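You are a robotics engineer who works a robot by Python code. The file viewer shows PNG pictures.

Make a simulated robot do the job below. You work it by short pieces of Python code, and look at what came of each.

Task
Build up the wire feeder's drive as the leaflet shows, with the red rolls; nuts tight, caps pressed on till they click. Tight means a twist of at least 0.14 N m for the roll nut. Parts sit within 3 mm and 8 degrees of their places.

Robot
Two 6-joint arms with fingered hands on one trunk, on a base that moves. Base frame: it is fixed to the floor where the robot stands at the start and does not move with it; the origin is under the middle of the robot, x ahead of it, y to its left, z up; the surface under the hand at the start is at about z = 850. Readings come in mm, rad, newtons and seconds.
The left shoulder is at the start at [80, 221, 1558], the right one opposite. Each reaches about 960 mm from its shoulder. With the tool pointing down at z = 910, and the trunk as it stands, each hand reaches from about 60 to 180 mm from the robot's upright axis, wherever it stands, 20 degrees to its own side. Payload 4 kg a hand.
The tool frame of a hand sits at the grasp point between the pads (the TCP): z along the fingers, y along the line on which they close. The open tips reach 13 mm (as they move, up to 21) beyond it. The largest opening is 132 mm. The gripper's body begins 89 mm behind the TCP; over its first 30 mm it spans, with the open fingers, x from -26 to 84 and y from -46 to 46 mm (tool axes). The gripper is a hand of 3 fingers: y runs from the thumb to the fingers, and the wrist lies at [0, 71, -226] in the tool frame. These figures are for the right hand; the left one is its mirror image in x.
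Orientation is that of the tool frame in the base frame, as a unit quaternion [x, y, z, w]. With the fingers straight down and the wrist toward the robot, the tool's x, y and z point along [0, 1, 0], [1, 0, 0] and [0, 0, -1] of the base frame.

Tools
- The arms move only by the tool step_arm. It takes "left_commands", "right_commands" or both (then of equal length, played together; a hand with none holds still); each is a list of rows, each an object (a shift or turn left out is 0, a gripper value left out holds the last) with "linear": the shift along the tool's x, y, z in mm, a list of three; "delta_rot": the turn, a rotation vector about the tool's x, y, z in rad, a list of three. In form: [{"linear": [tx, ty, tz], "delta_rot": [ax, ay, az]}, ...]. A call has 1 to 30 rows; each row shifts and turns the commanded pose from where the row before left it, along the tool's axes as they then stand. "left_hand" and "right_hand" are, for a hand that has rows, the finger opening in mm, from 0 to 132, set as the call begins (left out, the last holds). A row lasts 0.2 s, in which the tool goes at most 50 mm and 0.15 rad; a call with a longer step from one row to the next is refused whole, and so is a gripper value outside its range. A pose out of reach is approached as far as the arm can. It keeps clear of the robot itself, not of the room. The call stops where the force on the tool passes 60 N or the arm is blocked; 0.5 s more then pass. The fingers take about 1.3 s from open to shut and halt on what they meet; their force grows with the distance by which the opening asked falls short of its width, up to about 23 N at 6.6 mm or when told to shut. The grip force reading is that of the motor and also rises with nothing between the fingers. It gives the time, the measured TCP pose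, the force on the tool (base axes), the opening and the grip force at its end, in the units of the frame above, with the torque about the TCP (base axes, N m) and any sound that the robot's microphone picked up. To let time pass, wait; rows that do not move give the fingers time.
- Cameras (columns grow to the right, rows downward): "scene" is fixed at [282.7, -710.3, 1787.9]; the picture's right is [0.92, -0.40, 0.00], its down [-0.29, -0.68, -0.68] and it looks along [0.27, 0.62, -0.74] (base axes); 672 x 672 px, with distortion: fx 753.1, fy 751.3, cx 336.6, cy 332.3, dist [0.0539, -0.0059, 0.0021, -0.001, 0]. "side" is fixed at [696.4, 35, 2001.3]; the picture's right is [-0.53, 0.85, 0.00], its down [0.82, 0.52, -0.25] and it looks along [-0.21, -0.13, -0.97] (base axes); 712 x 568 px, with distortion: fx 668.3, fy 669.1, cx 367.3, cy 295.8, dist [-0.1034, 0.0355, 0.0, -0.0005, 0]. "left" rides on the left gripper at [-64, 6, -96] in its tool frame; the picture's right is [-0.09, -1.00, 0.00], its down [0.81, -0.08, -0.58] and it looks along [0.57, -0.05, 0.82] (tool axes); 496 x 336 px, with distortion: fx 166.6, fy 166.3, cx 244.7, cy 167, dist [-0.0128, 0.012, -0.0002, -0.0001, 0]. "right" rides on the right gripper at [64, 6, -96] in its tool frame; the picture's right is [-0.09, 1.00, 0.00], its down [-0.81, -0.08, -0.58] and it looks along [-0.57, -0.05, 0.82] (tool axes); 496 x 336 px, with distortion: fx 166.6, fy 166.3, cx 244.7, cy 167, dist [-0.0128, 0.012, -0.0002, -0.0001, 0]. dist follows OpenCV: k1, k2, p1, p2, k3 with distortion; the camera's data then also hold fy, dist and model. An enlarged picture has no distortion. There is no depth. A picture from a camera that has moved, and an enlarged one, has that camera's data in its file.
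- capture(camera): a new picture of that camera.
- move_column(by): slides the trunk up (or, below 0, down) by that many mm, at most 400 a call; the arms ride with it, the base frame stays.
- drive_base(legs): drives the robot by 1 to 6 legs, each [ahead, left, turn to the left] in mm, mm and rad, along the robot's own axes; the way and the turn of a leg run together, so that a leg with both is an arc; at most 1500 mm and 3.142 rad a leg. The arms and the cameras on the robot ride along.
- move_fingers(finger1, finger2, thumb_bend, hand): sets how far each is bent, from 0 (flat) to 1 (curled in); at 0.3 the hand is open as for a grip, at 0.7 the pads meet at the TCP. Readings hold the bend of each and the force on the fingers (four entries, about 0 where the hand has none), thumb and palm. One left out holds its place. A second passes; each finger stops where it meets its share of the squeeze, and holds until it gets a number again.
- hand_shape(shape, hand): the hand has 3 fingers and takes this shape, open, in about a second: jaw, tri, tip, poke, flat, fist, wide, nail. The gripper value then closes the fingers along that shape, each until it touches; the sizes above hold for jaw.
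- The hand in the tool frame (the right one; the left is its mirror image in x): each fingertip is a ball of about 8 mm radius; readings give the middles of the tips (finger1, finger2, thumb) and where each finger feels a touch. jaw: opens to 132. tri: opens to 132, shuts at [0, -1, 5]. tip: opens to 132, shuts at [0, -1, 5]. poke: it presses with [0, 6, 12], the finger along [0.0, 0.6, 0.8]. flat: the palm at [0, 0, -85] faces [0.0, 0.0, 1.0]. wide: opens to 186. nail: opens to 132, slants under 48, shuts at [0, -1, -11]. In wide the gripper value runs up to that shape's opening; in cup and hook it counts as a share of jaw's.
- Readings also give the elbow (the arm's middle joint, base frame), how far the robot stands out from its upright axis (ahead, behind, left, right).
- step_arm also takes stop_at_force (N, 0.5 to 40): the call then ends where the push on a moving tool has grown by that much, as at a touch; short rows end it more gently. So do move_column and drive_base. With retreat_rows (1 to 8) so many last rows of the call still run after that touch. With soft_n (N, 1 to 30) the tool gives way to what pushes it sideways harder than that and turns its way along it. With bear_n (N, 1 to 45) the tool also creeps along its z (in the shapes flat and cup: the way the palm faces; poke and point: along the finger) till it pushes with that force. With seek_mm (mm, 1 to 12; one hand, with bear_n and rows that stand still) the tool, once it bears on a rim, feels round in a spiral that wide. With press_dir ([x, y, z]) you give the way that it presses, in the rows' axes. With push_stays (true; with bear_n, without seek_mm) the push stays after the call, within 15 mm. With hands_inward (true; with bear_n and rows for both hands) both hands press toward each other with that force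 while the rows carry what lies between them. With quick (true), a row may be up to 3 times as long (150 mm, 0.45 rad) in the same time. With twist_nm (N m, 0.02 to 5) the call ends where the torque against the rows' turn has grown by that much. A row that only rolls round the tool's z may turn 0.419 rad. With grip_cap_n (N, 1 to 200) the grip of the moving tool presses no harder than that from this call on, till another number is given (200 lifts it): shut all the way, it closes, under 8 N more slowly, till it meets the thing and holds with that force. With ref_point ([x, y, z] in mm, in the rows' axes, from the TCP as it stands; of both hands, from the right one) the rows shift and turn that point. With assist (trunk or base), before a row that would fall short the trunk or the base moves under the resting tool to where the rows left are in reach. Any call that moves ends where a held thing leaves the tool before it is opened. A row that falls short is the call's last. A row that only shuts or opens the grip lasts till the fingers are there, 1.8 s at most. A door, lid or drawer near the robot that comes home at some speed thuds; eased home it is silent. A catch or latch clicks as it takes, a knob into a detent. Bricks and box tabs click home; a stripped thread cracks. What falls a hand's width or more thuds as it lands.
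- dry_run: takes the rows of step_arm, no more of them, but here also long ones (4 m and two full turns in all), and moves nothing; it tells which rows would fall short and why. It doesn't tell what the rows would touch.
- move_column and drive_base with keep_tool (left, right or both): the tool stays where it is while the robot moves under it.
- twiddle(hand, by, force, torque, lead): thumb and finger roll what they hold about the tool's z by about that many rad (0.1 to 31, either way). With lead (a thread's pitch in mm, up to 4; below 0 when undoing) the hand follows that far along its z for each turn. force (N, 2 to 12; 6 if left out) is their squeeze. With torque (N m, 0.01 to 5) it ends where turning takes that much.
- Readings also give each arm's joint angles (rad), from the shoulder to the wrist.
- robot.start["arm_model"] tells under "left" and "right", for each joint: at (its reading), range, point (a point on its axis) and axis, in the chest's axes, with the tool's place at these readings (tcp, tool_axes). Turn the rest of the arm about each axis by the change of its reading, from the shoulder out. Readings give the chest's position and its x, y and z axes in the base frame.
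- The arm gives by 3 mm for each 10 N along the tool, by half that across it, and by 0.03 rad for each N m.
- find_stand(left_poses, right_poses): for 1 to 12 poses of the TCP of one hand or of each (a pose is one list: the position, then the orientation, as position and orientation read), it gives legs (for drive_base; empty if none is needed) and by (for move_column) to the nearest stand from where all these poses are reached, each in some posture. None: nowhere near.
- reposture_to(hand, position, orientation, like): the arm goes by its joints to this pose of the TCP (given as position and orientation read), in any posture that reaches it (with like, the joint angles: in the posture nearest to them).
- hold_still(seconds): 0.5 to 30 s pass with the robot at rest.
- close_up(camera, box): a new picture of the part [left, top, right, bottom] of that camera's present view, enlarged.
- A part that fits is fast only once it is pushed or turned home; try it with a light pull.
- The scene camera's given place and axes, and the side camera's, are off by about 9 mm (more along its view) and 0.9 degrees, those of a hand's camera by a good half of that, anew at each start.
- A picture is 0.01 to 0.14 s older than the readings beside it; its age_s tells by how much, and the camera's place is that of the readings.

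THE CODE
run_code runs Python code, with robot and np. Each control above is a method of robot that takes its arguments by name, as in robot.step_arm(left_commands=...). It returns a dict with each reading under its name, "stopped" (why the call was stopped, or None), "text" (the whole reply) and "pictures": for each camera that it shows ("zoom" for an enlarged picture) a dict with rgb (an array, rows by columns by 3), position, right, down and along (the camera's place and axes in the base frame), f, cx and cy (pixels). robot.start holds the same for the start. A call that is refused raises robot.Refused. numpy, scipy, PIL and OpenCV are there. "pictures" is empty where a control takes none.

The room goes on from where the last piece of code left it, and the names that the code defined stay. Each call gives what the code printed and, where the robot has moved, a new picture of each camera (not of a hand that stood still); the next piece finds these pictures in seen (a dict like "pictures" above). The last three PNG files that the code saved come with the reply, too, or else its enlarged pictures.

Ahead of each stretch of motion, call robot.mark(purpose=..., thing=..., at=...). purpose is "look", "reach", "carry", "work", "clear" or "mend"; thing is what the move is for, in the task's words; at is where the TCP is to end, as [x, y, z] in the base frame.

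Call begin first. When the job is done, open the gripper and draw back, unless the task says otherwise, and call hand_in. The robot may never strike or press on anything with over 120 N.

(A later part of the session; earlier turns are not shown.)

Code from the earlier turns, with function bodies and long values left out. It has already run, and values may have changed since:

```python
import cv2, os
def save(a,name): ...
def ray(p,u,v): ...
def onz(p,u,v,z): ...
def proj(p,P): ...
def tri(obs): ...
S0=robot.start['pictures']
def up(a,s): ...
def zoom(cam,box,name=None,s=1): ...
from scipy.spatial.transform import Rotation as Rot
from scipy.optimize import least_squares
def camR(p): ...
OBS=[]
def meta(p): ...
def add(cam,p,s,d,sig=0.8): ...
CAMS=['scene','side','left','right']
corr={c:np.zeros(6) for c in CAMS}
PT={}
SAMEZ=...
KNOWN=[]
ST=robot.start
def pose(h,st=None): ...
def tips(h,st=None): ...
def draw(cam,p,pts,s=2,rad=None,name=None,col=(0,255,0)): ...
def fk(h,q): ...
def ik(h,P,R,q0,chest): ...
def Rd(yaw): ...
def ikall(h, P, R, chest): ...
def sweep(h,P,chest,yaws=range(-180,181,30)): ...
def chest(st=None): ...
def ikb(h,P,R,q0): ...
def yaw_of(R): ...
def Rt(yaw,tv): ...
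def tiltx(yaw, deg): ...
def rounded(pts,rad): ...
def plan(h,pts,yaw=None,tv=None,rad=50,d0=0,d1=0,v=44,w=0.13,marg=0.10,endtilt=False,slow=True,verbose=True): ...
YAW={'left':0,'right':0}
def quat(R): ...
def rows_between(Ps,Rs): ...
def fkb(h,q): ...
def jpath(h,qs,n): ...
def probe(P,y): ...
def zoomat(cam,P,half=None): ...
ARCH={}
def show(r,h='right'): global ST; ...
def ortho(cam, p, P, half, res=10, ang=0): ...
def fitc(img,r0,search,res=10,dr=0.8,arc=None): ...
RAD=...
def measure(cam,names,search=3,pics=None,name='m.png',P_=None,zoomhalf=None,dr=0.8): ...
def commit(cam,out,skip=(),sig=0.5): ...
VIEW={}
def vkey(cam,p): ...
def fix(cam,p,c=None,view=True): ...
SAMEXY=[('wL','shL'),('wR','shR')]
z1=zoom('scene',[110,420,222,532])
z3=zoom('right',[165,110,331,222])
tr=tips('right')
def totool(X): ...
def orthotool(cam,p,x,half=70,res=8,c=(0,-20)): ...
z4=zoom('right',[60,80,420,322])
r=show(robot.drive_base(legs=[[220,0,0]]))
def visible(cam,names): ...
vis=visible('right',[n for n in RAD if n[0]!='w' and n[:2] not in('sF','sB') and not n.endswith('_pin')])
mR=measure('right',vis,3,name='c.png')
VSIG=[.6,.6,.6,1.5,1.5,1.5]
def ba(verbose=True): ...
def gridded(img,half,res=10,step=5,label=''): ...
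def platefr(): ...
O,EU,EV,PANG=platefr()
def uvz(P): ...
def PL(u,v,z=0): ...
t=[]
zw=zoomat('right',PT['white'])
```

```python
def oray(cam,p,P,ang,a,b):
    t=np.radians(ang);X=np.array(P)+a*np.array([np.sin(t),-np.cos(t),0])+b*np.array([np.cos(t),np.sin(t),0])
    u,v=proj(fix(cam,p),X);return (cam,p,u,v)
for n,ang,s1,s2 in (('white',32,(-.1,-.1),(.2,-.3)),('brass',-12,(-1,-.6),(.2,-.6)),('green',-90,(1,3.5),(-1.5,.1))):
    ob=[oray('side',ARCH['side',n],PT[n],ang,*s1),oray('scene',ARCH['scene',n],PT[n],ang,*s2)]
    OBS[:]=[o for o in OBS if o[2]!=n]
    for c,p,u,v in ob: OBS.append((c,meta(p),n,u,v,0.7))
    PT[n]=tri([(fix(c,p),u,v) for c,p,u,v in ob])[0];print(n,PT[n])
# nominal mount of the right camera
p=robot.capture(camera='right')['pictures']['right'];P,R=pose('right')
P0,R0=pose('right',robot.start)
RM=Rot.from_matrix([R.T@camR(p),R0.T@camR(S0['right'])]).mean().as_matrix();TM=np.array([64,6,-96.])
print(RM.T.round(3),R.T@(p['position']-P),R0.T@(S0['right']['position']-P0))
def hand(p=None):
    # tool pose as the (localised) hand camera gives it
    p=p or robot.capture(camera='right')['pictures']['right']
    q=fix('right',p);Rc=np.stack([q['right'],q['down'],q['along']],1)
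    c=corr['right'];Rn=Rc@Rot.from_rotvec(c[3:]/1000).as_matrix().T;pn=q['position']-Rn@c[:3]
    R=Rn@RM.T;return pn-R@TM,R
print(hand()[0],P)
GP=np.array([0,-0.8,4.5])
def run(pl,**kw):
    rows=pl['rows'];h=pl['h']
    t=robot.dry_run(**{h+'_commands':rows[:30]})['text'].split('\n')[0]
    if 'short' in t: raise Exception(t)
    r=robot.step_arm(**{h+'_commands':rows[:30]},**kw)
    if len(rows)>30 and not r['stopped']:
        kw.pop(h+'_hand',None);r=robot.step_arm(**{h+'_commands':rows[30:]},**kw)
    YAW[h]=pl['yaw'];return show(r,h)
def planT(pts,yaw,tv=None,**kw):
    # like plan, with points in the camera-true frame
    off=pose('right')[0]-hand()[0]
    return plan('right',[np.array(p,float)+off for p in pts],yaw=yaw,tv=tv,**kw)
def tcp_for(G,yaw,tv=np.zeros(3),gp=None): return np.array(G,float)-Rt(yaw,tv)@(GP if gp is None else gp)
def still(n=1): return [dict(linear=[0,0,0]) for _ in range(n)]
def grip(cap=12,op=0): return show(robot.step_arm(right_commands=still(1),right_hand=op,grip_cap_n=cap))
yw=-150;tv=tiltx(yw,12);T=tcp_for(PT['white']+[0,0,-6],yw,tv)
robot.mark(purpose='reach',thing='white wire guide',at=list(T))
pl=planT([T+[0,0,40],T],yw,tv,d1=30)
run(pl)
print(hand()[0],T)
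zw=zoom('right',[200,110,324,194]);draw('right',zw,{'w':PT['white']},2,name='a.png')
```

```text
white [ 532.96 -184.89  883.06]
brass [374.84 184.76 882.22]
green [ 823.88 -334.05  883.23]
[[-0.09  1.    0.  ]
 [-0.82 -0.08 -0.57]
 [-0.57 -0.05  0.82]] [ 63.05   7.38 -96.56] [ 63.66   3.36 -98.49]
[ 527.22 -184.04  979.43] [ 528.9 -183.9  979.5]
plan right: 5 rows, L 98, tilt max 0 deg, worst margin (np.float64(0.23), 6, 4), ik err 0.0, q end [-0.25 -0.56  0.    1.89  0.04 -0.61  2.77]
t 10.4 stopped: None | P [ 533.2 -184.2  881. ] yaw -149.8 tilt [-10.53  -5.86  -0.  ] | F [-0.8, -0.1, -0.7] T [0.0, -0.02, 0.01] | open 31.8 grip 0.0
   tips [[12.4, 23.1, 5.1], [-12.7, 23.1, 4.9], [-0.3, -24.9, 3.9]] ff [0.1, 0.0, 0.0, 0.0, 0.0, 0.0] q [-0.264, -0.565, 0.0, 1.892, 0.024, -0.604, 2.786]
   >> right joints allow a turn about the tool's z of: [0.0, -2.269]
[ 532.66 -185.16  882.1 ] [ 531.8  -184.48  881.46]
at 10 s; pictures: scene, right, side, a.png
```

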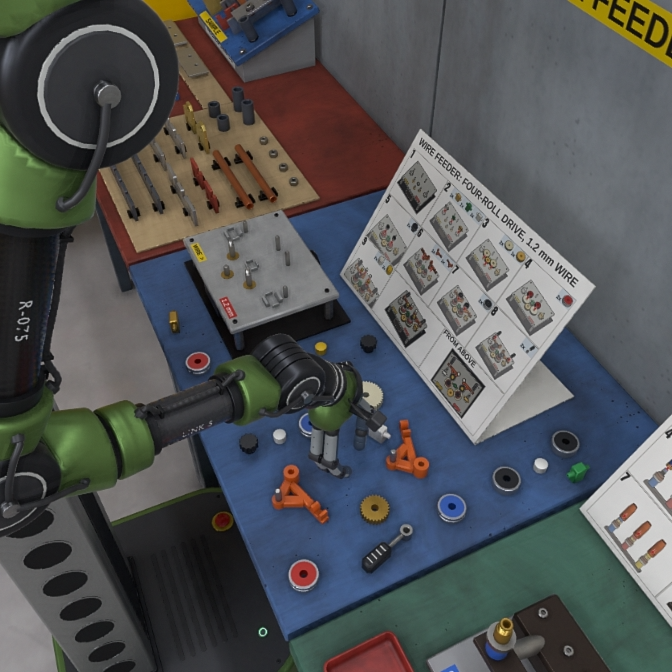

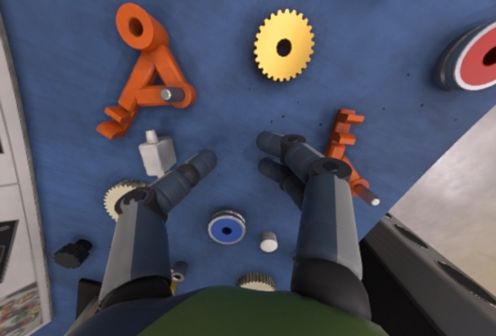

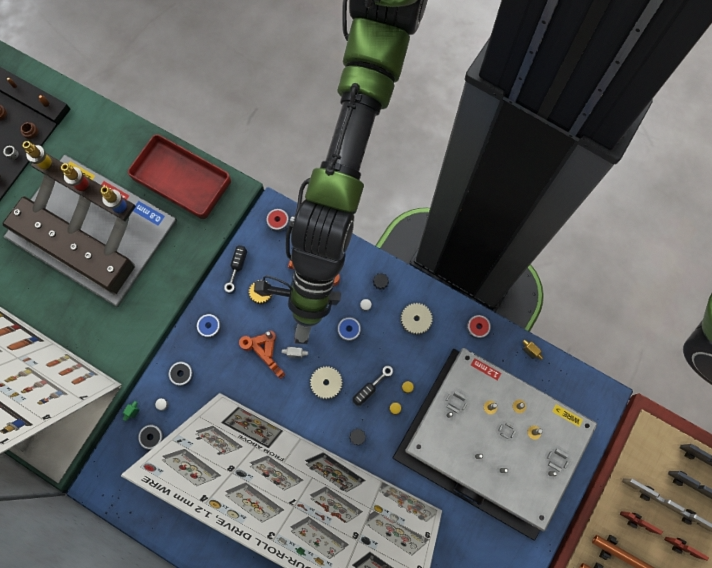

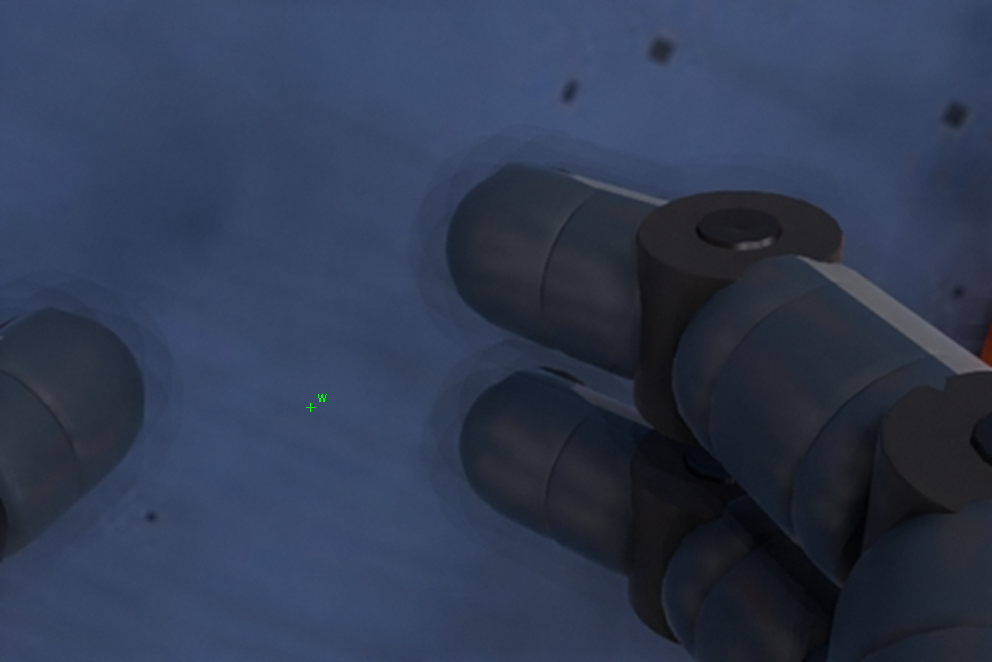

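```python
print(ST['text']);print(pl['rows'])
Pw=onz(fix('side',S0['side']),294,350,883);print(Pw)
ps=zoomat('side',Pw);pr_=zoomat('right',Pw,60);pc=zoomat('scene',Pw)
save(np.hstack([gridded(ortho(c,p,Pw,24,10,32),24,label=c) for c,p in (('side',ps),('right',pr_),('scene',pc))]),'a.png')
save(up(pr_['rgb'],2),'b.png')
mR=measure('right',['pin','aB_piv','blue1','aB_pin','aA_pin'],3,name='c.png',zoomhalf=50)
```

```text
clock: 10.4
left_position: [409.4, 782.2, 1080.1]
left_orientation: [0.089, 0.929, 0.358, 0.035]
left_force: [-0.3, -0.2, 0.3]
left_ft_torque: [0.0, 0.0, -0.02]
left_opening: 132.1
left_grip_force: 0.1
left_shape: jaw
left_bend: [0.3, 0.3, 0.3]
left_finger forces: [0.1, 0.1, 0.0, 0.1, 0.0, 0.1]
left_fingertips: [[-12.0, 74.0, 4.8], [12.2, 74.4, 4.9], [0.1, -74.7, 3.7]]
left_joint angles: [1.382, 0.276, 0.0, 1.663, 0.002, -1.899, 0.0]
left_elbow: [327.3, 356.4, 1205.8]
right_position: [533.2, -184.2, 881.0]
right_orientation: [0.862, -0.496, 0.09, 0.054]
right_force: [-0.8, -0.1, -0.7]
right_ft_torque: [0.0, -0.02, 0.01]
right_opening: 31.8
right_grip_force: 0.0
right_shape: jaw
right_bend: [0.61, 0.61, 0.6]
right_finger forces: [0.1, 0.0, 0.0, 0.0, 0.0, 0.0]
right_fingertips: [[12.4, 23.1, 5.1], [-12.7, 23.1, 4.9], [-0.3, -24.9, 3.9]]
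right_joint angles: [-0.264, -0.565, 0.0, 1.892, 0.024, -0.604, 2.786]
right_elbow: [139.5, -266.3, 1220.5]
right joints allow a turn about the tool's z of: [0.0, -2.269]
trunk travel left (down, up): [-811.0, 29.0]
robot x, y, heading: [220.5, 1.8, 0.002]
stands out: [372.0, 290.0, 854.0, 326.0]
chest position: [221.9, 2.2, 1559.1]
chest axes: [[1.0, 0.0001, -0.0005], [-0.0001, 1.0, -0.0011], [0.0005, 0.0011, 1.0]]
[{'linear': [-2.627605415450812, -1.027824725847785, 16.313290644989248], 'delta_rot': [-0.002005044506587364, 0.0002904570790033779, 0.00880745571407]}, {'linear': [-4.585227762011765, -1.6682022707132445, 27.82745662375285], 'delta_rot': [-0.003415331198502103, 0.0005377170548808753, 0.015030161501112816]}, {'linear': [-5.071379115919352, -0.910594319143571, 27.152081519113445], 'delta_rot': [-0.0028119821428308537, 0.00048360354057614893, 0.012403872995782581]}, {'linear': [-3.339008429381, -0.039104992697209184, 15.843093459405075], 'delta_rot': [0.0, 0.0, 0.0]}, {'linear': [-1.9720602132452172, -3.6827052070327525e-17, 9.27781385693795], 'delta_rot': [0.0, 0.0, 0.0]}]
[ 592.42 -157.54  883.  ]
at 10 s; pictures: a.png, b.png, c.png
```

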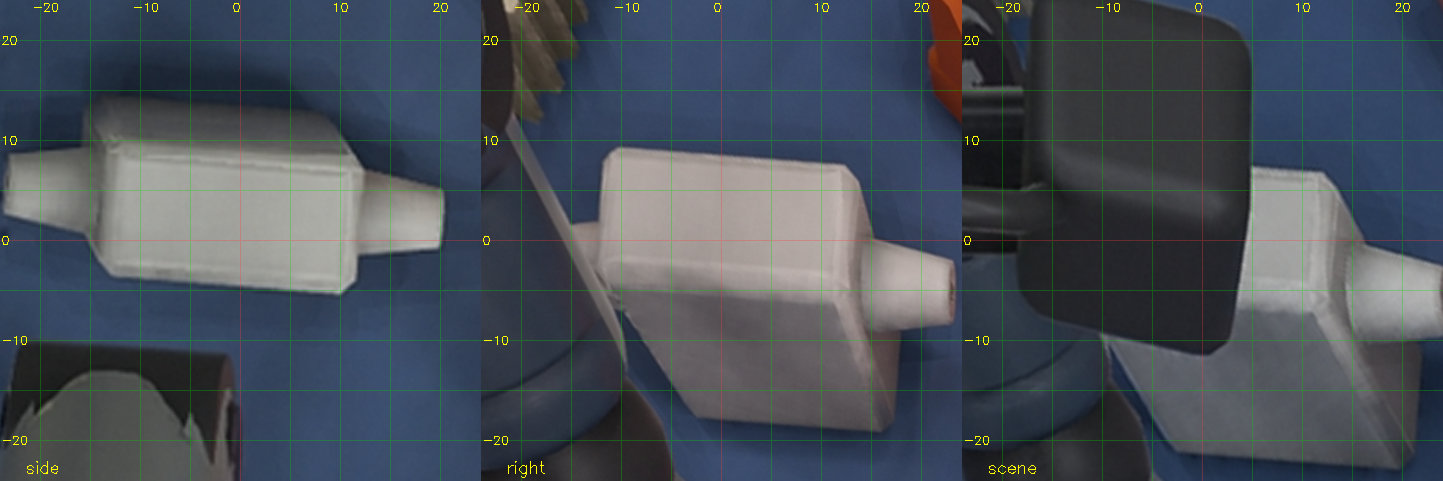

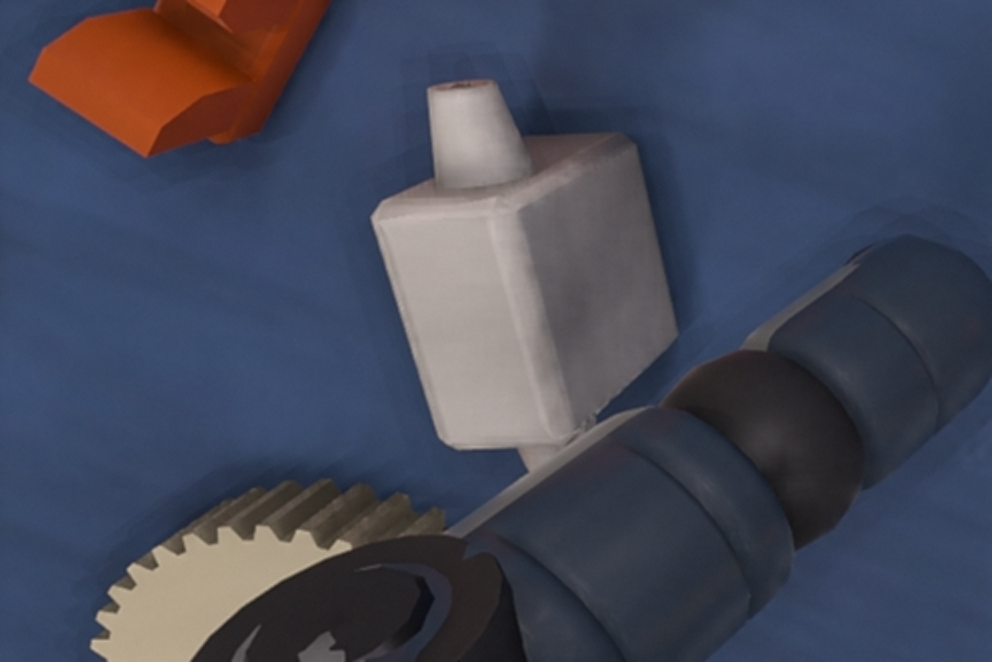

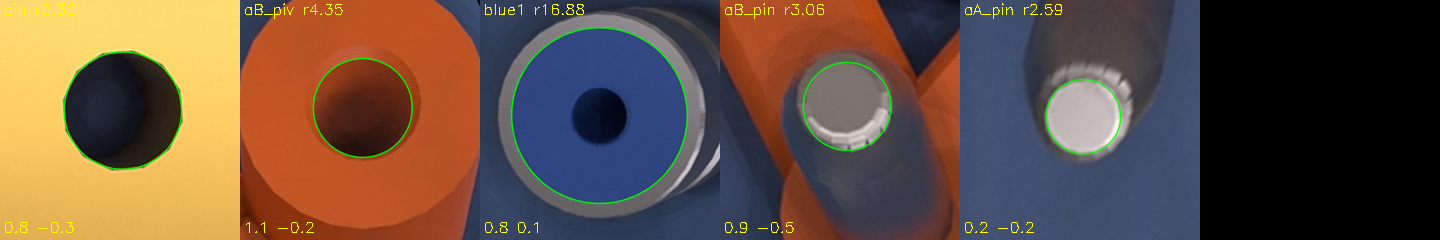

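```python
commit('right',mR,skip=['aB_pin'],sig=1.0)
OBS[:]=[o for o in OBS if o[2]!='white']
for c,p,u,v in [oray('side',ps,Pw,32,-1.2,2.6),oray('right',pr_,Pw,32,0.2,3.2)]: OBS.append((c,meta(p),'white2',u,v,1.0))
PT['white2']=Pw.copy();SAMEZ.append(['white2','brass','green'])
ba();print(PT['white2'],hand()[0])
yw=-152.3;tv=tiltx(yw,12);T=tcp_for(PT['white2']+[0,0,-6],yw,tv)
robot.mark(purpose='mend',thing='white wire guide',at=list(T))
H0=hand()[0]
pl=planT([H0+[0,0,36],T+[0,0,36],T],yw,tv,rad=14,v=16,d0=15,d1=20)
run(pl,right_hand=36)
print(hand()[0],T)
zw=zoom('right',[180,110,304,194]);draw('right',zw,{'w':PT['white2']},2,name='a.png')
```

```text
rms 0.74 right [  4.91   2.11 -12.42  -1.46  -1.49   3.63] shR [507.27 165.34 957.84]
  view [ 325.1 -223.7 1086.1] [-0.17  0.43 -0.45 -0.94 -0.64  1.3 ]
  view [ 544.8 -223.2 1087. ] [-0.08 -0.65  0.1   0.72  0.29 -0.88]
  view [ 549.3 -224.9  989.3] [ 0.39  0.28  0.31  0.13  0.25 -0.19]
  sd right cam [0.59 0.59 0.81 1.65 1.72 1.45] sd shR [0.51 0.77 0.77]
[ 594.31 -155.45  882.4 ] [ 532.13 -185.    881.92]
plan right: 9 rows, L 129, tilt max 0 deg, worst margin (np.float64(0.04), 6, 7), ik err 0.0, q end [-0.33 -0.39  0.    1.78 -0.09 -0.67  2.96]
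t 12.7 stopped: None | P [ 595.4 -154.3  881.3] yaw -152.1 tilt [-10.64  -5.65  -0.  ] | F [-0.8, 0.2, 0.2] T [-0.01, 0.03, -0.01] | open 35.6 grip 0.0
   tips [[11.8, 25.6, 5.1], [-12.0, 25.4, 4.7], [-0.3, -27.8, 3.6]] ff [0.1, 0.1, 0.1, 0.0, 0.0, 0.0] q [-0.34, -0.393, 0.0, 1.791, -0.101, -0.677, 2.976]
   >> right joints allow a turn about the tool's z of: [0.0, -2.269]
[ 594.68 -153.77  880.95] [ 593.16 -154.99  880.81]
at 13 s; pictures: scene, right, side, a.png
```

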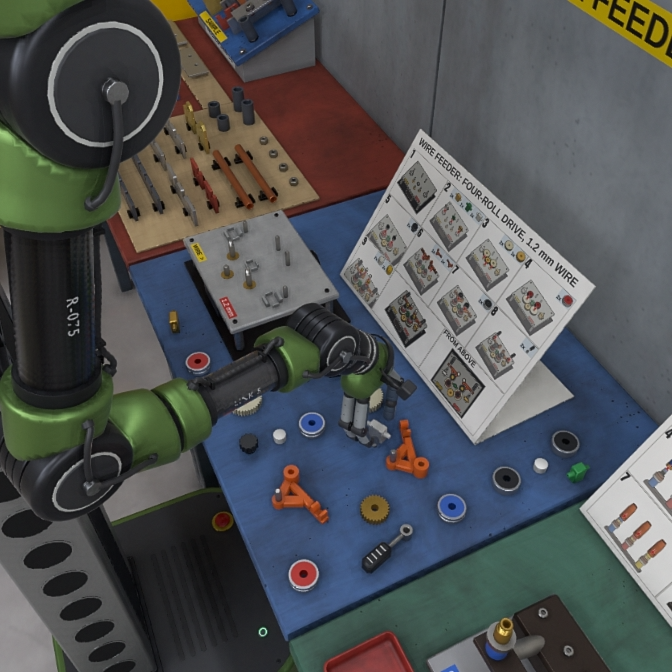

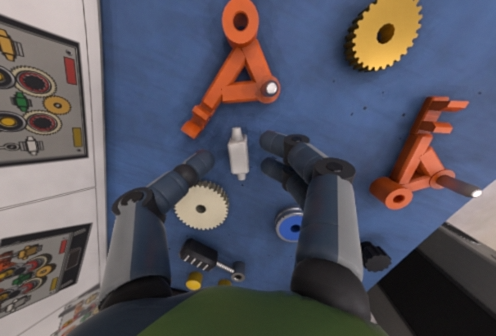

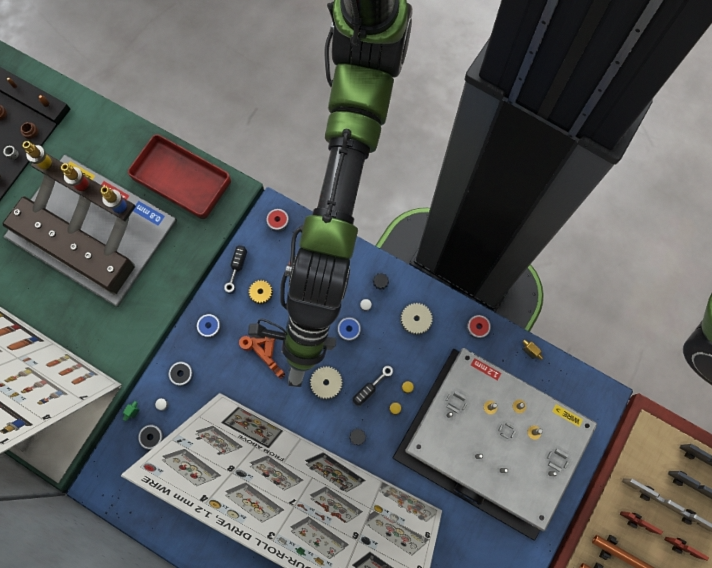

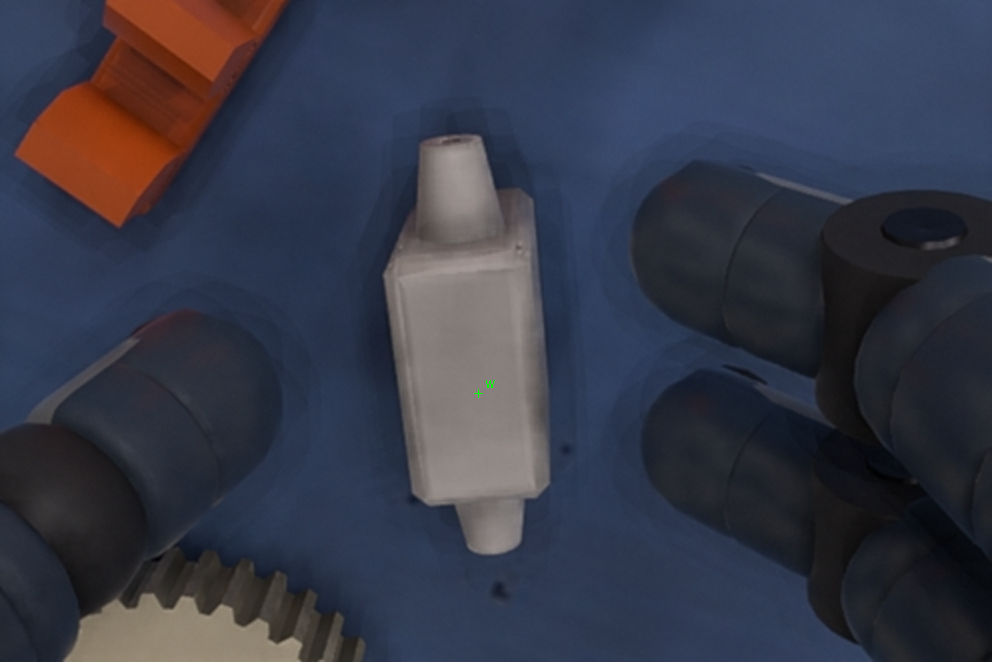

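```python
m0=measure('right',['pin','aB_piv','g2','aA_piv','aA_pin','eye1'],3,name='b.png',zoomhalf=50)
robot.mark(purpose='reach',thing='white wire guide',at=list(T))
grip(12)
def boxedges(L,Wd=14,Hh=31,c=1.5):
    # frame: origin at the top's middle, x along the guide, z up
    a,b=L/2,Wd/2;E=[]
    top=[(a-c,b-c,0),(-a+c,b-c,0),(-a+c,-b+c,0),(a-c,-b+c,0)]
    E+=[(top[i],top[(i+1)%4]) for i in range(4)]
    for z in (-c,-Hh+c):
        ring=[(a,b-c,z),(a-c,b,z),(-a+c,b,z),(-a,b-c,z),(-a,-b+c,z),(-a+c,-b,z),(a-c,-b,z),(a,-b+c,z)]
        E+=[(ring[i],ring[(i+1)%8]) for i in range(8)]
    for x,y in [(a,b-c),(a-c,b),(a,-b+c),(a-c,-b)]: E.append(((x,y,-c),(x,y,-Hh+c)))
    return np.array(E,float)
def wire(cam,p,E,C,R,s=2,im=None,col=(0,255,0)):
    im=np.ascontiguousarray(up(p['rgb'],s)) if im is None else im;q=fix(cam,p)
    for e in E:
        uv=(proj(q,C+e@R.T)*s-.5)*16
        cv2.line(im,tuple(int(a) for a in uv[0]),tuple(int(a) for a in uv[1]),col,1,cv2.LINE_AA,4)
    return im
def Rz(d): return Rot.from_euler('z',d,degrees=True).as_matrix()
zw=zoom('right',[198,122,281,178])
save(np.hstack([wire('right',zw,boxedges(26),PT['white2'],Rz(yw+90),2)[:662],gridded(ortho('right',zw,PT['white2'],22,15,yw),22,15)[:662,:661].repeat(1,0) if False else cv2.resize(gridded(ortho('right',zw,PT['white2'],22,15,yw),22,15),(662,662))]),'a.png')
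```

```text
t 14.3 stopped: None | P [ 595.3 -154.3  881.2] yaw -152.1 tilt [-10.64  -5.65  -0.  ] | F [-0.1, -0.3, 0.2] T [0.0, 0.02, 0.01] | open 11.6 grip 12.0
   tips [[12.3, 11.5, 5.6], [-12.8, 12.2, 5.6], [0.4, -14.5, 2.7]] ff [5.3, 5.2, 0.0, 0.0, 10.7, 0.0] q [-0.34, -0.394, 0.0, 1.791, -0.101, -0.677, 2.976]
   >> right_touch: [[12.0, 6.0, 3.9], [-11.8, 6.1, 5.2], [-0.4, -6.8, 2.7]] | right joints allow a turn about the tool's z of: [0.0, -2.269]
at 14 s; pictures: scene, right, side, b.png, a.png
```

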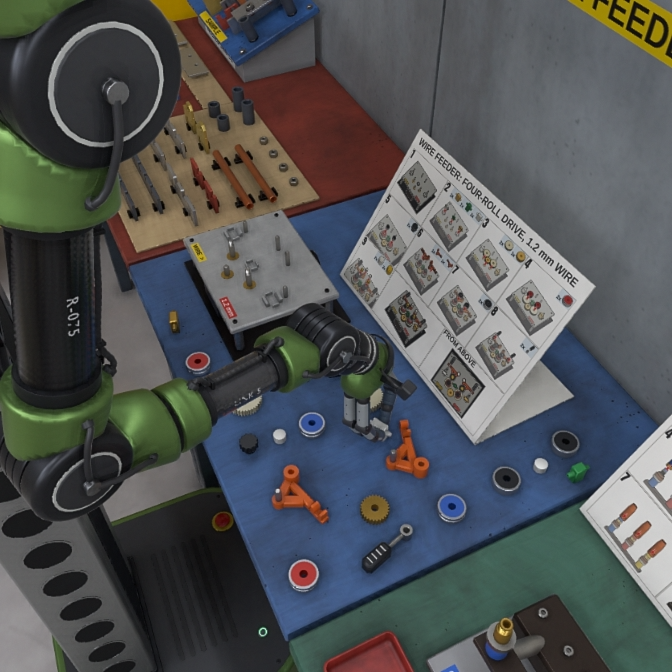

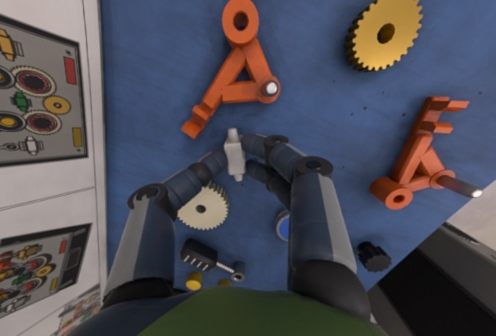

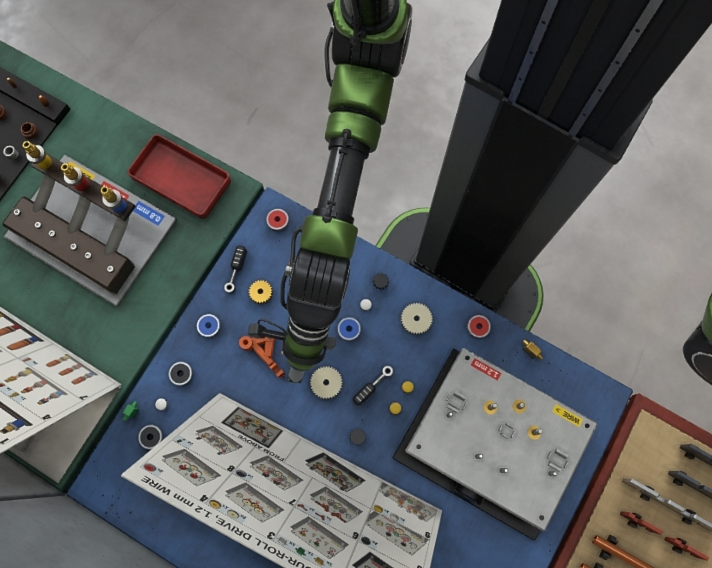

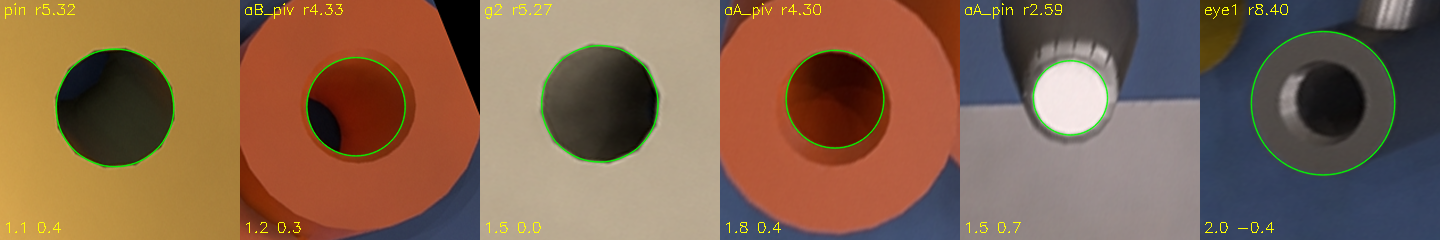

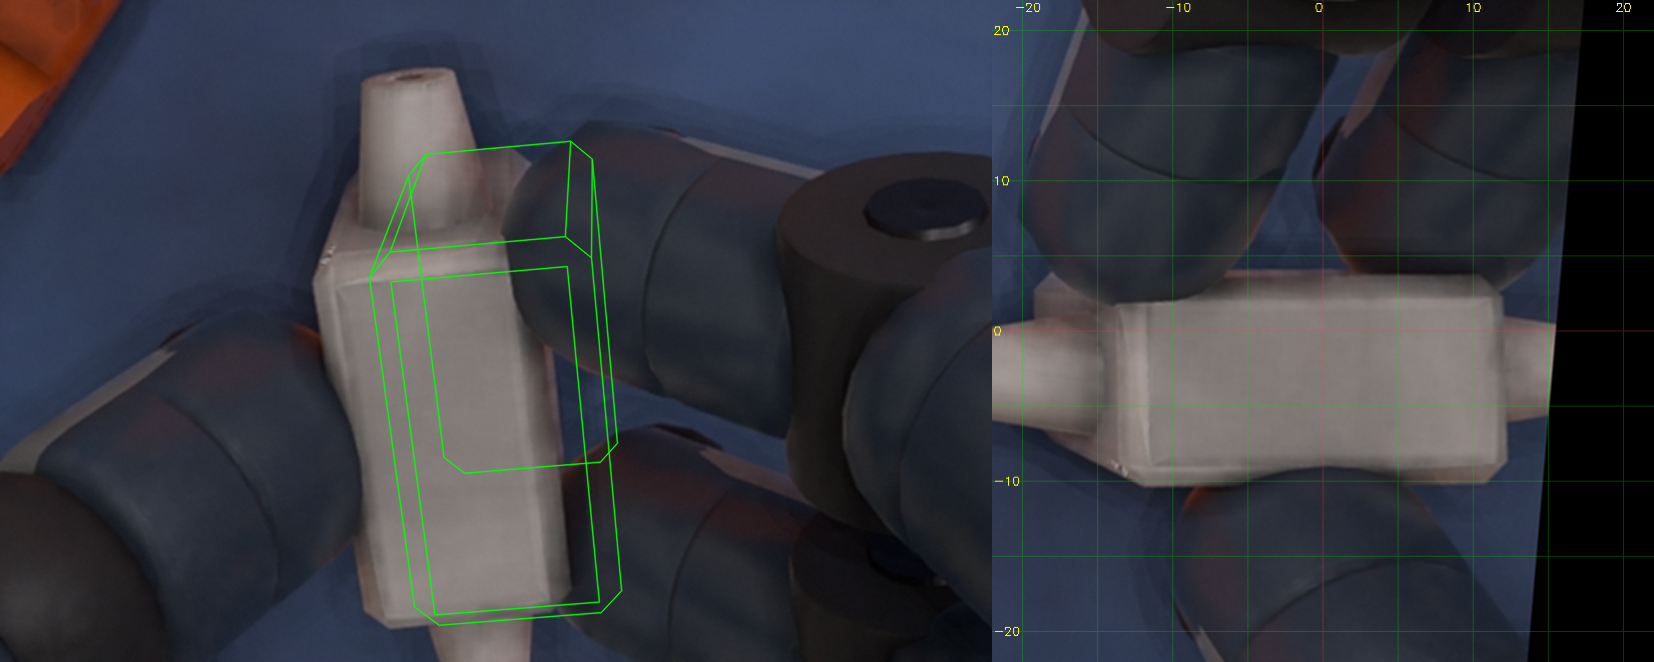

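```python
def localize(out,skip=(),keep=True,sig=1.0):
    ob=[(n,o) for n,o in out.items() if n not in skip]
    k=vkey('right',ob[0][1][0])
    def res(x):
        r=[]
        for n,(p,u,v,Q,rr) in ob:
            r+=list((proj(fix('right',p,corr['right']+x,view=False),PT[n])-[u,v])/sig)
        return np.r_[r,x/np.array(VSIG)/1.2]
    s=least_squares(res,np.zeros(6),loss='soft_l1',f_scale=2);VIEW[k]=s.x
    print('view',s.x,'resid',dict(zip([n for n,o in ob],np.linalg.norm(s.fun[:-6].reshape(-1,2),axis=1).round(1).tolist())))
    if keep: commit('right',dict(ob),sig=sig)
m0=measure('right',['pin','aB_piv','g2','aA_pin','eye1'],3,name=None,zoomhalf=50)
c,p,u,v=oray('right',zw,PT['white2'],yw,0.2,-3.4)
localize(m0)
Ctop=onz(fix('right',zw),u,v,PT['white2'][2])
def inhand(C,Rp):
    P,R=hand();return R.T@(C-P),R.T@Rp
HELD=inhand(Ctop,Rz(yw+90+0.3));print(HELD)
def toolfor(C,Rp,held=None):
    c,r=held or HELD;R=Rp@r.T;y,tv=yaw_of(R);return np.array(C,float)-R@c,y,tv
T,y2,tv2=toolfor(PL(-91.7,0,31+20),Rz(PANG+90));print(T,y2,np.degrees(tv2))
H0=hand()[0]
pl=planT([H0+[0,0,75],[545,40,1010],T+[0,0,35],T],y2,tv2,d0=30,d1=50,rad=60)
robot.mark(purpose='carry',thing='white wire guide',at=list(T))
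run(pl)
```

```text
view [ 1.3   0.06 -0.18 -1.41  0.37 -1.65] resid {'pin': 0.4, 'aB_piv': 0.3, 'g2': 0.3, 'aA_pin': 0.1, 'eye1': 0.7}
(array([ 1.3 , -2.32, -1.07]), array([[ 0.98, -0.  ,  0.2 ],
       [-0.  , -1.  ,  0.  ],
       [ 0.2 , -0.  , -0.98]]))
[524.97 296.37 971.95] 1.8135023381609219 [11.81  0.33  0.  ]
plan right: 25 rows, L 550, tilt max 0 deg, worst margin (np.float64(0.06), 6, 0), ik err 0.0, q end [-1.    0.52  0.    0.99  0.68 -1.76  0.94]
t 20.2 stopped: None | P [529.8 297.6 970.3] yaw 1.2 tilt [11.93  0.21  0.  ] | F [0.0, 1.6, -0.2] T [0.02, -0.02, 0.01] | open 11.5 grip 12.4
   tips [[12.3, 11.5, 5.6], [-12.8, 12.2, 5.6], [0.4, -14.5, 2.7]] ff [5.3, 5.3, 0.0, 0.1, 10.5, 0.1] q [-1.005, 0.513, 0.0, 1.0, 0.686, -1.751, 0.951]
   >> right_touch: [[12.2, 5.7, 4.8], [-11.6, 6.2, 4.5], [-0.3, -8.4, 2.8]] | right joints allow a turn about the tool's z of: [1.92, -4.014]
at 20 s; pictures: scene, right, side, 397_zoom.png, 399_zoom.png, 401_zoom.png
```

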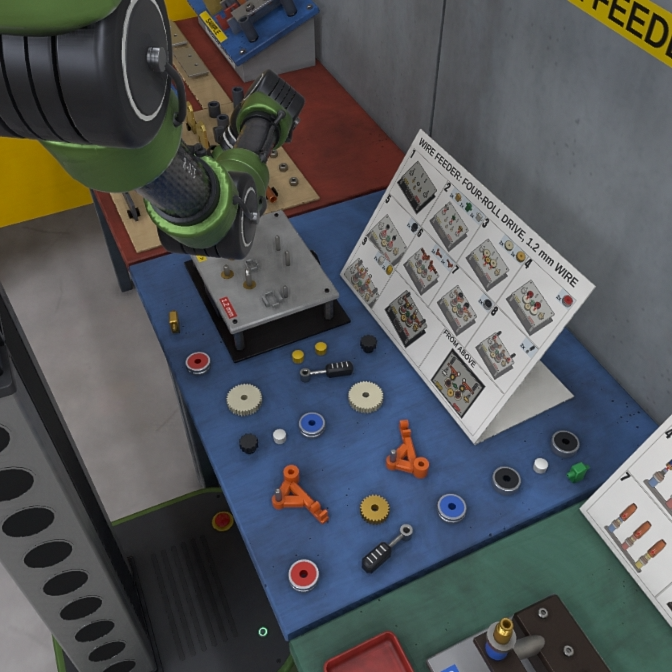

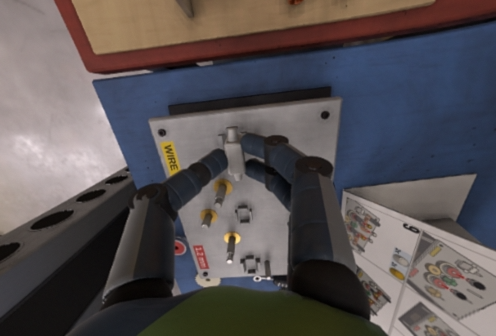

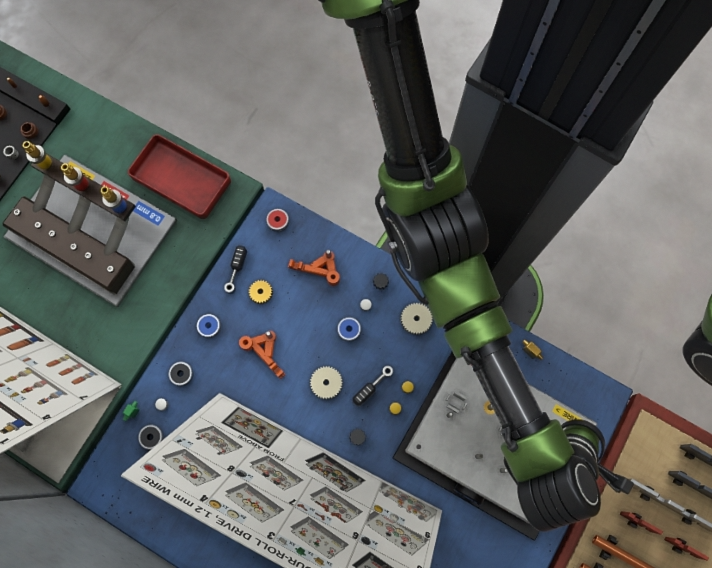

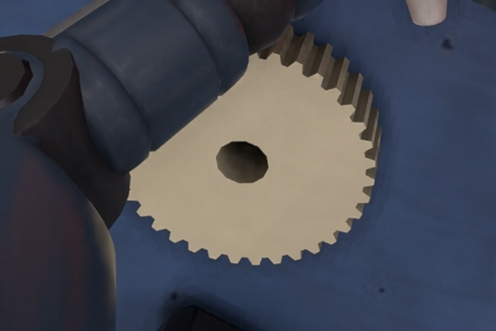

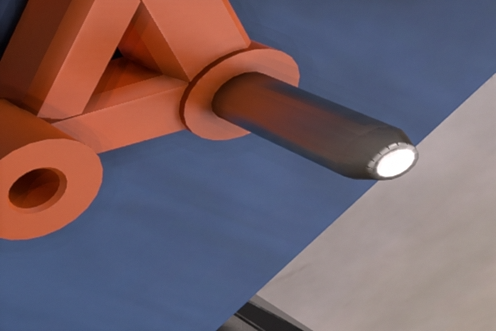

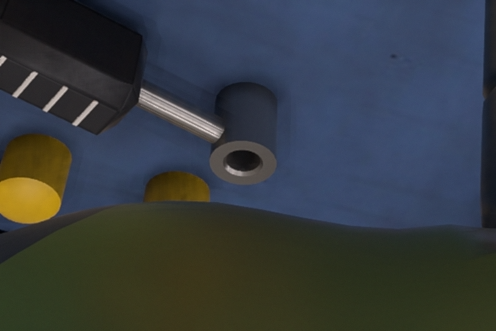

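```python
for s_ in ('sFR','sFL','sBR','sBL'): RAD[s_]=2.0
RAD.update(shP=2.4,aA_pin=2.45,aB_pin=2.45,aA_piv=4.35,aB_piv=4.35,g1=5.3,g2=5.3,pin=5.3,eye1=8.5,eye2=8.5,shL=3.0,shR=3.0,pvL=2.2,pvR=2.2,tpL=2.2,tpR=2.2)
m0=measure('right',['sFL','sBL','sFR','shL','shR','shP','tpR','wR','wP','red1'],3,name='b.png',dr=0.3)
zw=zoom('right',[198,116,281,172])
P,R=hand();save(wire('right',zw,boxedges(26),P+R@HELD[0],R@HELD[1],2),'a.png')
```

```text
at 20 s; pictures: b.png, a.png
```

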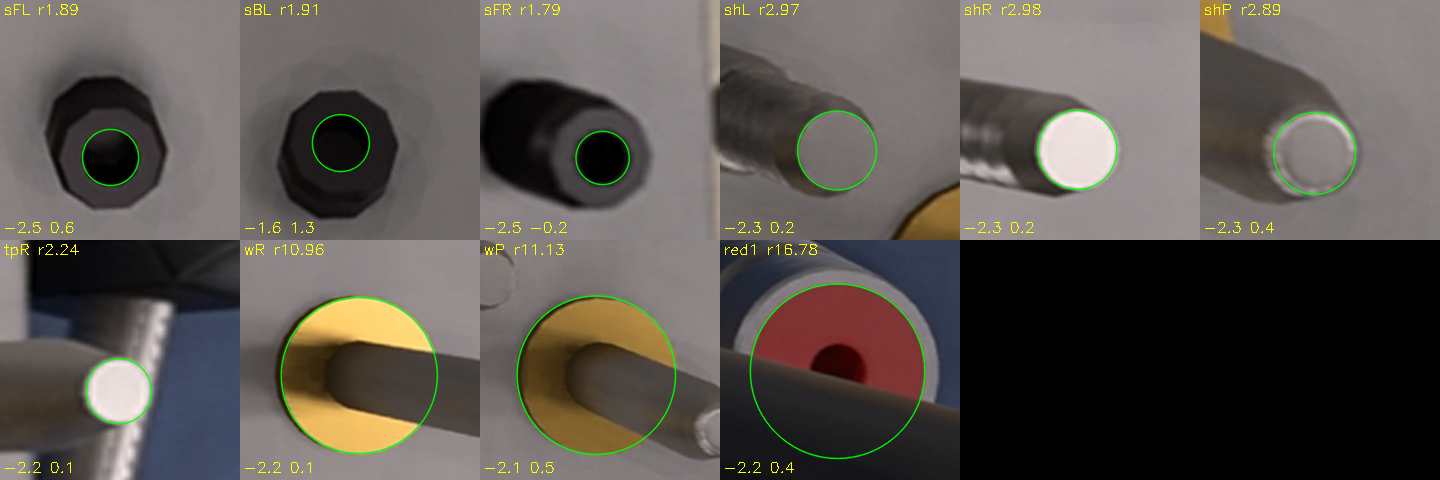

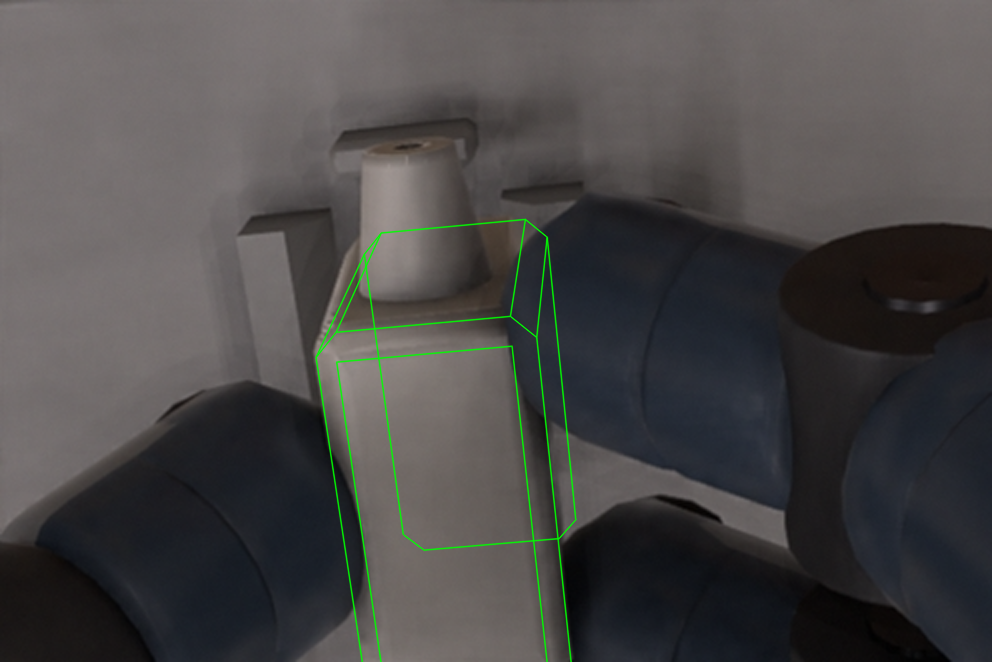

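```python
def campose(p=None):
    p=p or robot.capture(camera='right')['pictures']['right']
    q=fix('right',p);return q['position'],np.stack([q['right'],q['down'],q['along']],1)
def mount():
    c=corr['right'];return TM+RM@c[:3],RM@Rot.from_rotvec(c[3:]/1000).as_matrix()
tm,rm=mount();HC=(rm.T@(HELD[0]-tm),rm.T@HELD[1])   # held part in the camera's frame
def held():
    tm,rm=mount();return tm+rm@HC[0],rm@HC[1]
def sethold(C,Rp):
    global HC
    cp,cr=campose();HC=(cr.T@(np.array(C)-cp),cr.T@Rp)
def partnow():
    cp,cr=campose();return cp+cr@HC[0],cr@HC[1]
def toolfor(C,Rp):
    c,r=held();R=Rp@r.T;y,tv=yaw_of(R);return np.array(C,float)-R@c,y,tv
commit('right',m0,skip=['wR','wP','shP','red1'],sig=1.0)
ba();O,EU,EV,PANG=platefr();print(O,PANG)
C,Rp=partnow();print('top',uvz(C),'bottom',uvz(C+Rp@[0,0,-31]),'yaw',np.degrees(np.arctan2(Rp[1,0],Rp[0,0]))-90-PANG)
print('hand',hand()[0],pose('right')[0],'held',held()[0])
def sockedges(a=13.5,b=7.3):
    E=[((-10,b,0),(10,b,0)),((-10,-b,0),(10,-b,0)),((a,-6,0),(a,6,0)),((-a,-6,0),(-a,6,0))]
    for s in (1,-1):
        E+=[((-10,s*10.4,8),(10,s*10.4,8)),((-10,s*14.4,8),(10,s*14.4,8)),((10,s*10.4,8),(10,s*14.4,8)),((-10,s*10.4,8),(-10,s*14.4,8)),((s*16.5,-6,0),(s*16.5,6,0))]
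    return np.array(E,float)
zw=zoom('right',[198,110,281,166])
im=wire('right',zw,boxedges(26),C,Rp,3)
save(wire('right',zw,sockedges(),PL(-91.7,0,0),Rz(PANG+90),3,im,(255,0,0)),'a.png')
```

```text
rms 0.74 right [  5.65   2.16 -12.29  -2.18  -1.16   2.4 ] shR [506.72 165.57 957.85]
  view [ 549.3 -224.9  989.3] [-0.09  0.3   0.24  0.25 -0.13  0.07]
  view [ 609.4 -194.4  988. ] [ 0.69  0.17 -0.21 -0.88  0.52 -1.04]
  view [ 533.2  339.2 1079.5] [ 0.59 -0.06  0.4   0.06  0.73  0.14]
  sd right cam [0.45 0.5  0.65 1.28 1.42 1.23] sd shR [0.35 0.42 0.64]
[525.3  206.13 922.06] 2.0084662588501914
top [-90.54   4.98  51.16] bottom [-90.55   4.93  20.16] yaw -0.5165787170648883
hand [528.68 296.04 971.99] [529.8 297.6 970.3] held [ 1.02 -1.57 -1.05]
at 20 s; pictures: a.png
```

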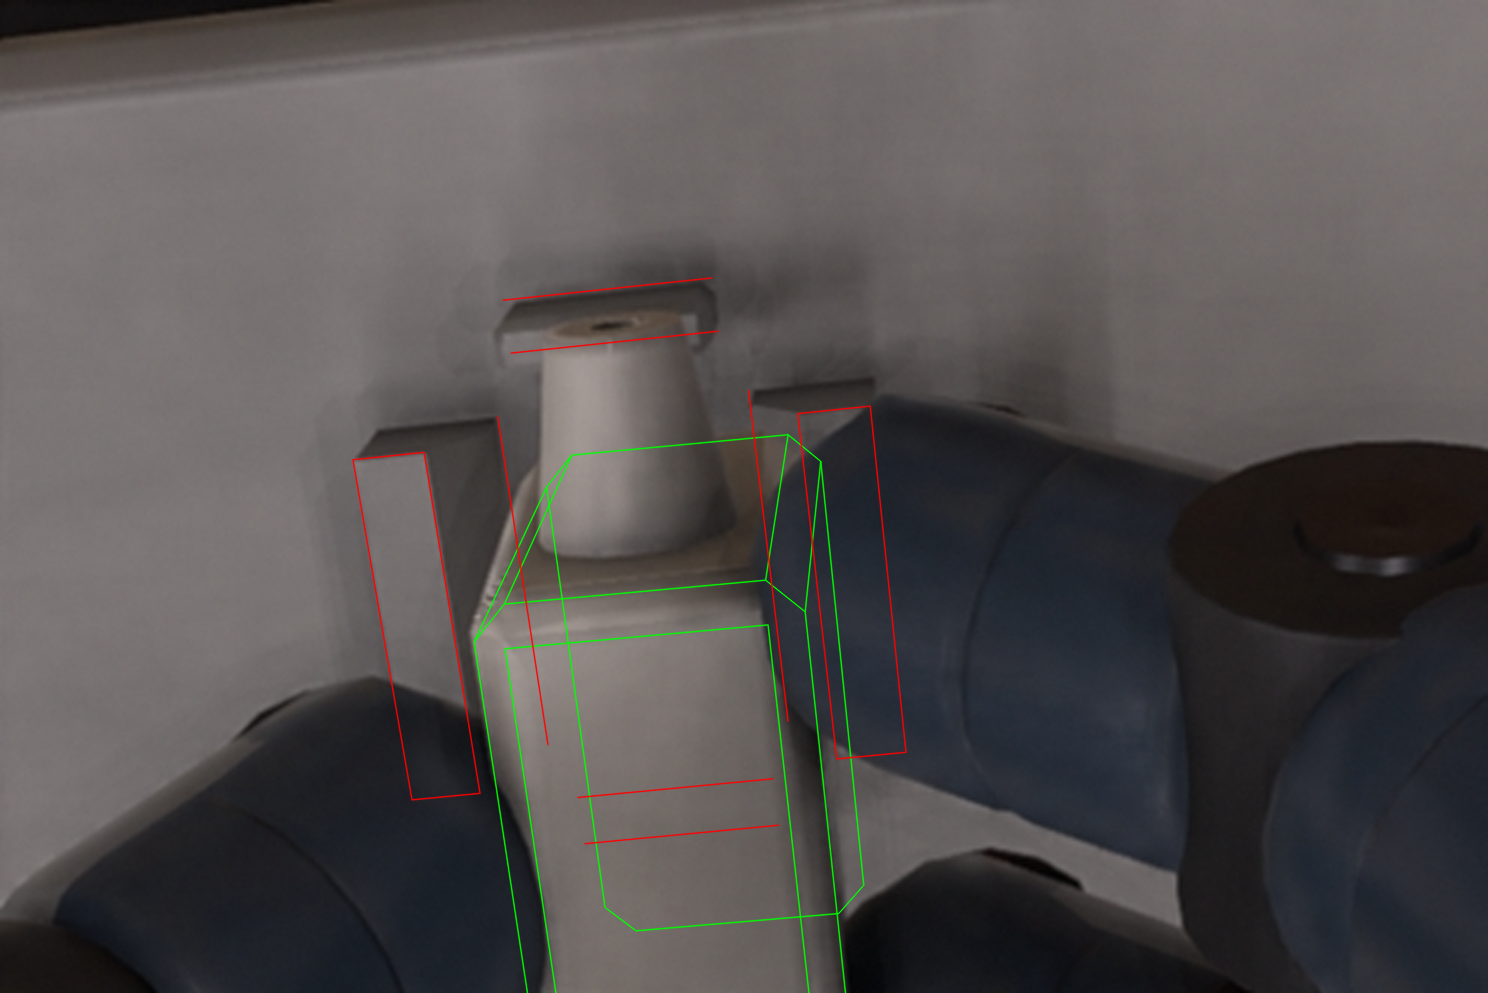

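```python
def rel(ds,dyaw=0,rotv=None,ref=None,**kw):
    """rows from base-frame steps ds; the turn (about base z, deg, and rotv) is spread over the first row(s)"""
    P,R=pose('right');rows=[]
    for i,d in enumerate(ds):
        W=np.eye(3)
        if i==0: W=Rz(dyaw)@(Rot.from_rotvec(rotv).as_matrix() if rotv is not None else np.eye(3))
        d=np.array(d,float)
        if ref is not None: d=d+R@ref-W@R@ref
        rows.append(dict(linear=[float(a) for a in R.T@d],delta_rot=[float(a) for a in Rot.from_matrix(R.T@W@R).as_rotvec()]));R=W@R
    return show(robot.step_arm(right_commands=rows,**kw))
def down(dz,step=2.): 
    n=int(np.ceil(abs(dz)/step));return [[0,0,-dz/n]]*n
d=-1.15*EU-4.1*EV
z0=pose('right')[0][2]
robot.mark(purpose='carry',thing='white wire guide',at=list(pose('right')[0]+d+[0,0,-20]))
rel([d*0.7+[0,0,-3],d*0.3+[0,0,-4]]+down(16,3),dyaw=0.5,stop_at_force=6)
print('sank',z0-pose('right')[0][2])
m0=measure('right',['sFL','sBL','shL','shR','tpR'],3,name='b.png',dr=0.3)
zw=zoom('right',[198,110,281,166])
localize(m0)
C,Rp=partnow();print('top',uvz(C),'bottom',uvz(C+Rp@[0,0,-31]))
im=wire('right',zw,boxedges(26),C,Rp,3)
save(wire('right',zw,sockedges(),PL(-91.7,0,0),Rz(PANG+90),3,im,(255,0,0)),'a.png')
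```

```text
t 22.5 stopped: stopped in row 8 (right hand): the force on the tool changed by as much as was asked; the commanded pose now lies on the row's line, as far along as the tool got | P [525.2 298.2 955.1] yaw 1.5 tilt [11.85  0.31  0.  ] | F [-0.5, -0.5, 2.1] T [-0.05, 0.03, 0.01] | open 11.7 grip 12.1
   tips [[12.3, 11.5, 5.6], [-11.7, 11.0, 4.7], [0.4, -14.5, 2.7]] ff [5.3, 6.1, 0.0, 0.0, 12.0, 0.0] q [-1.011, 0.527, 0.0, 0.932, 0.681, -1.712, 0.915]
   >> right_touch: [[12.0, 5.8, 4.4], [-11.4, 6.1, 5.0], [0.3, -8.0, 3.3]] | right joints allow a turn about the tool's z of: [1.92, -4.014] | stopped in row 8 (right hand): the force on the tool changed by as much as was asked; the commanded pose now lies on the row's line, as far along as the tool got
sank 15.199999999999932
view [ 0.34 -0.27  0.96 -0.02  0.29 -1.11] resid {'sFL': 0.2, 'sBL': 0.3, 'shL': 0.4, 'shR': 0.3, 'tpR': 0.3}
top [-91.27   2.25  35.39] bottom [-91.19   2.17   4.39]
at 23 s; pictures: scene, right, side, b.png, a.png
```

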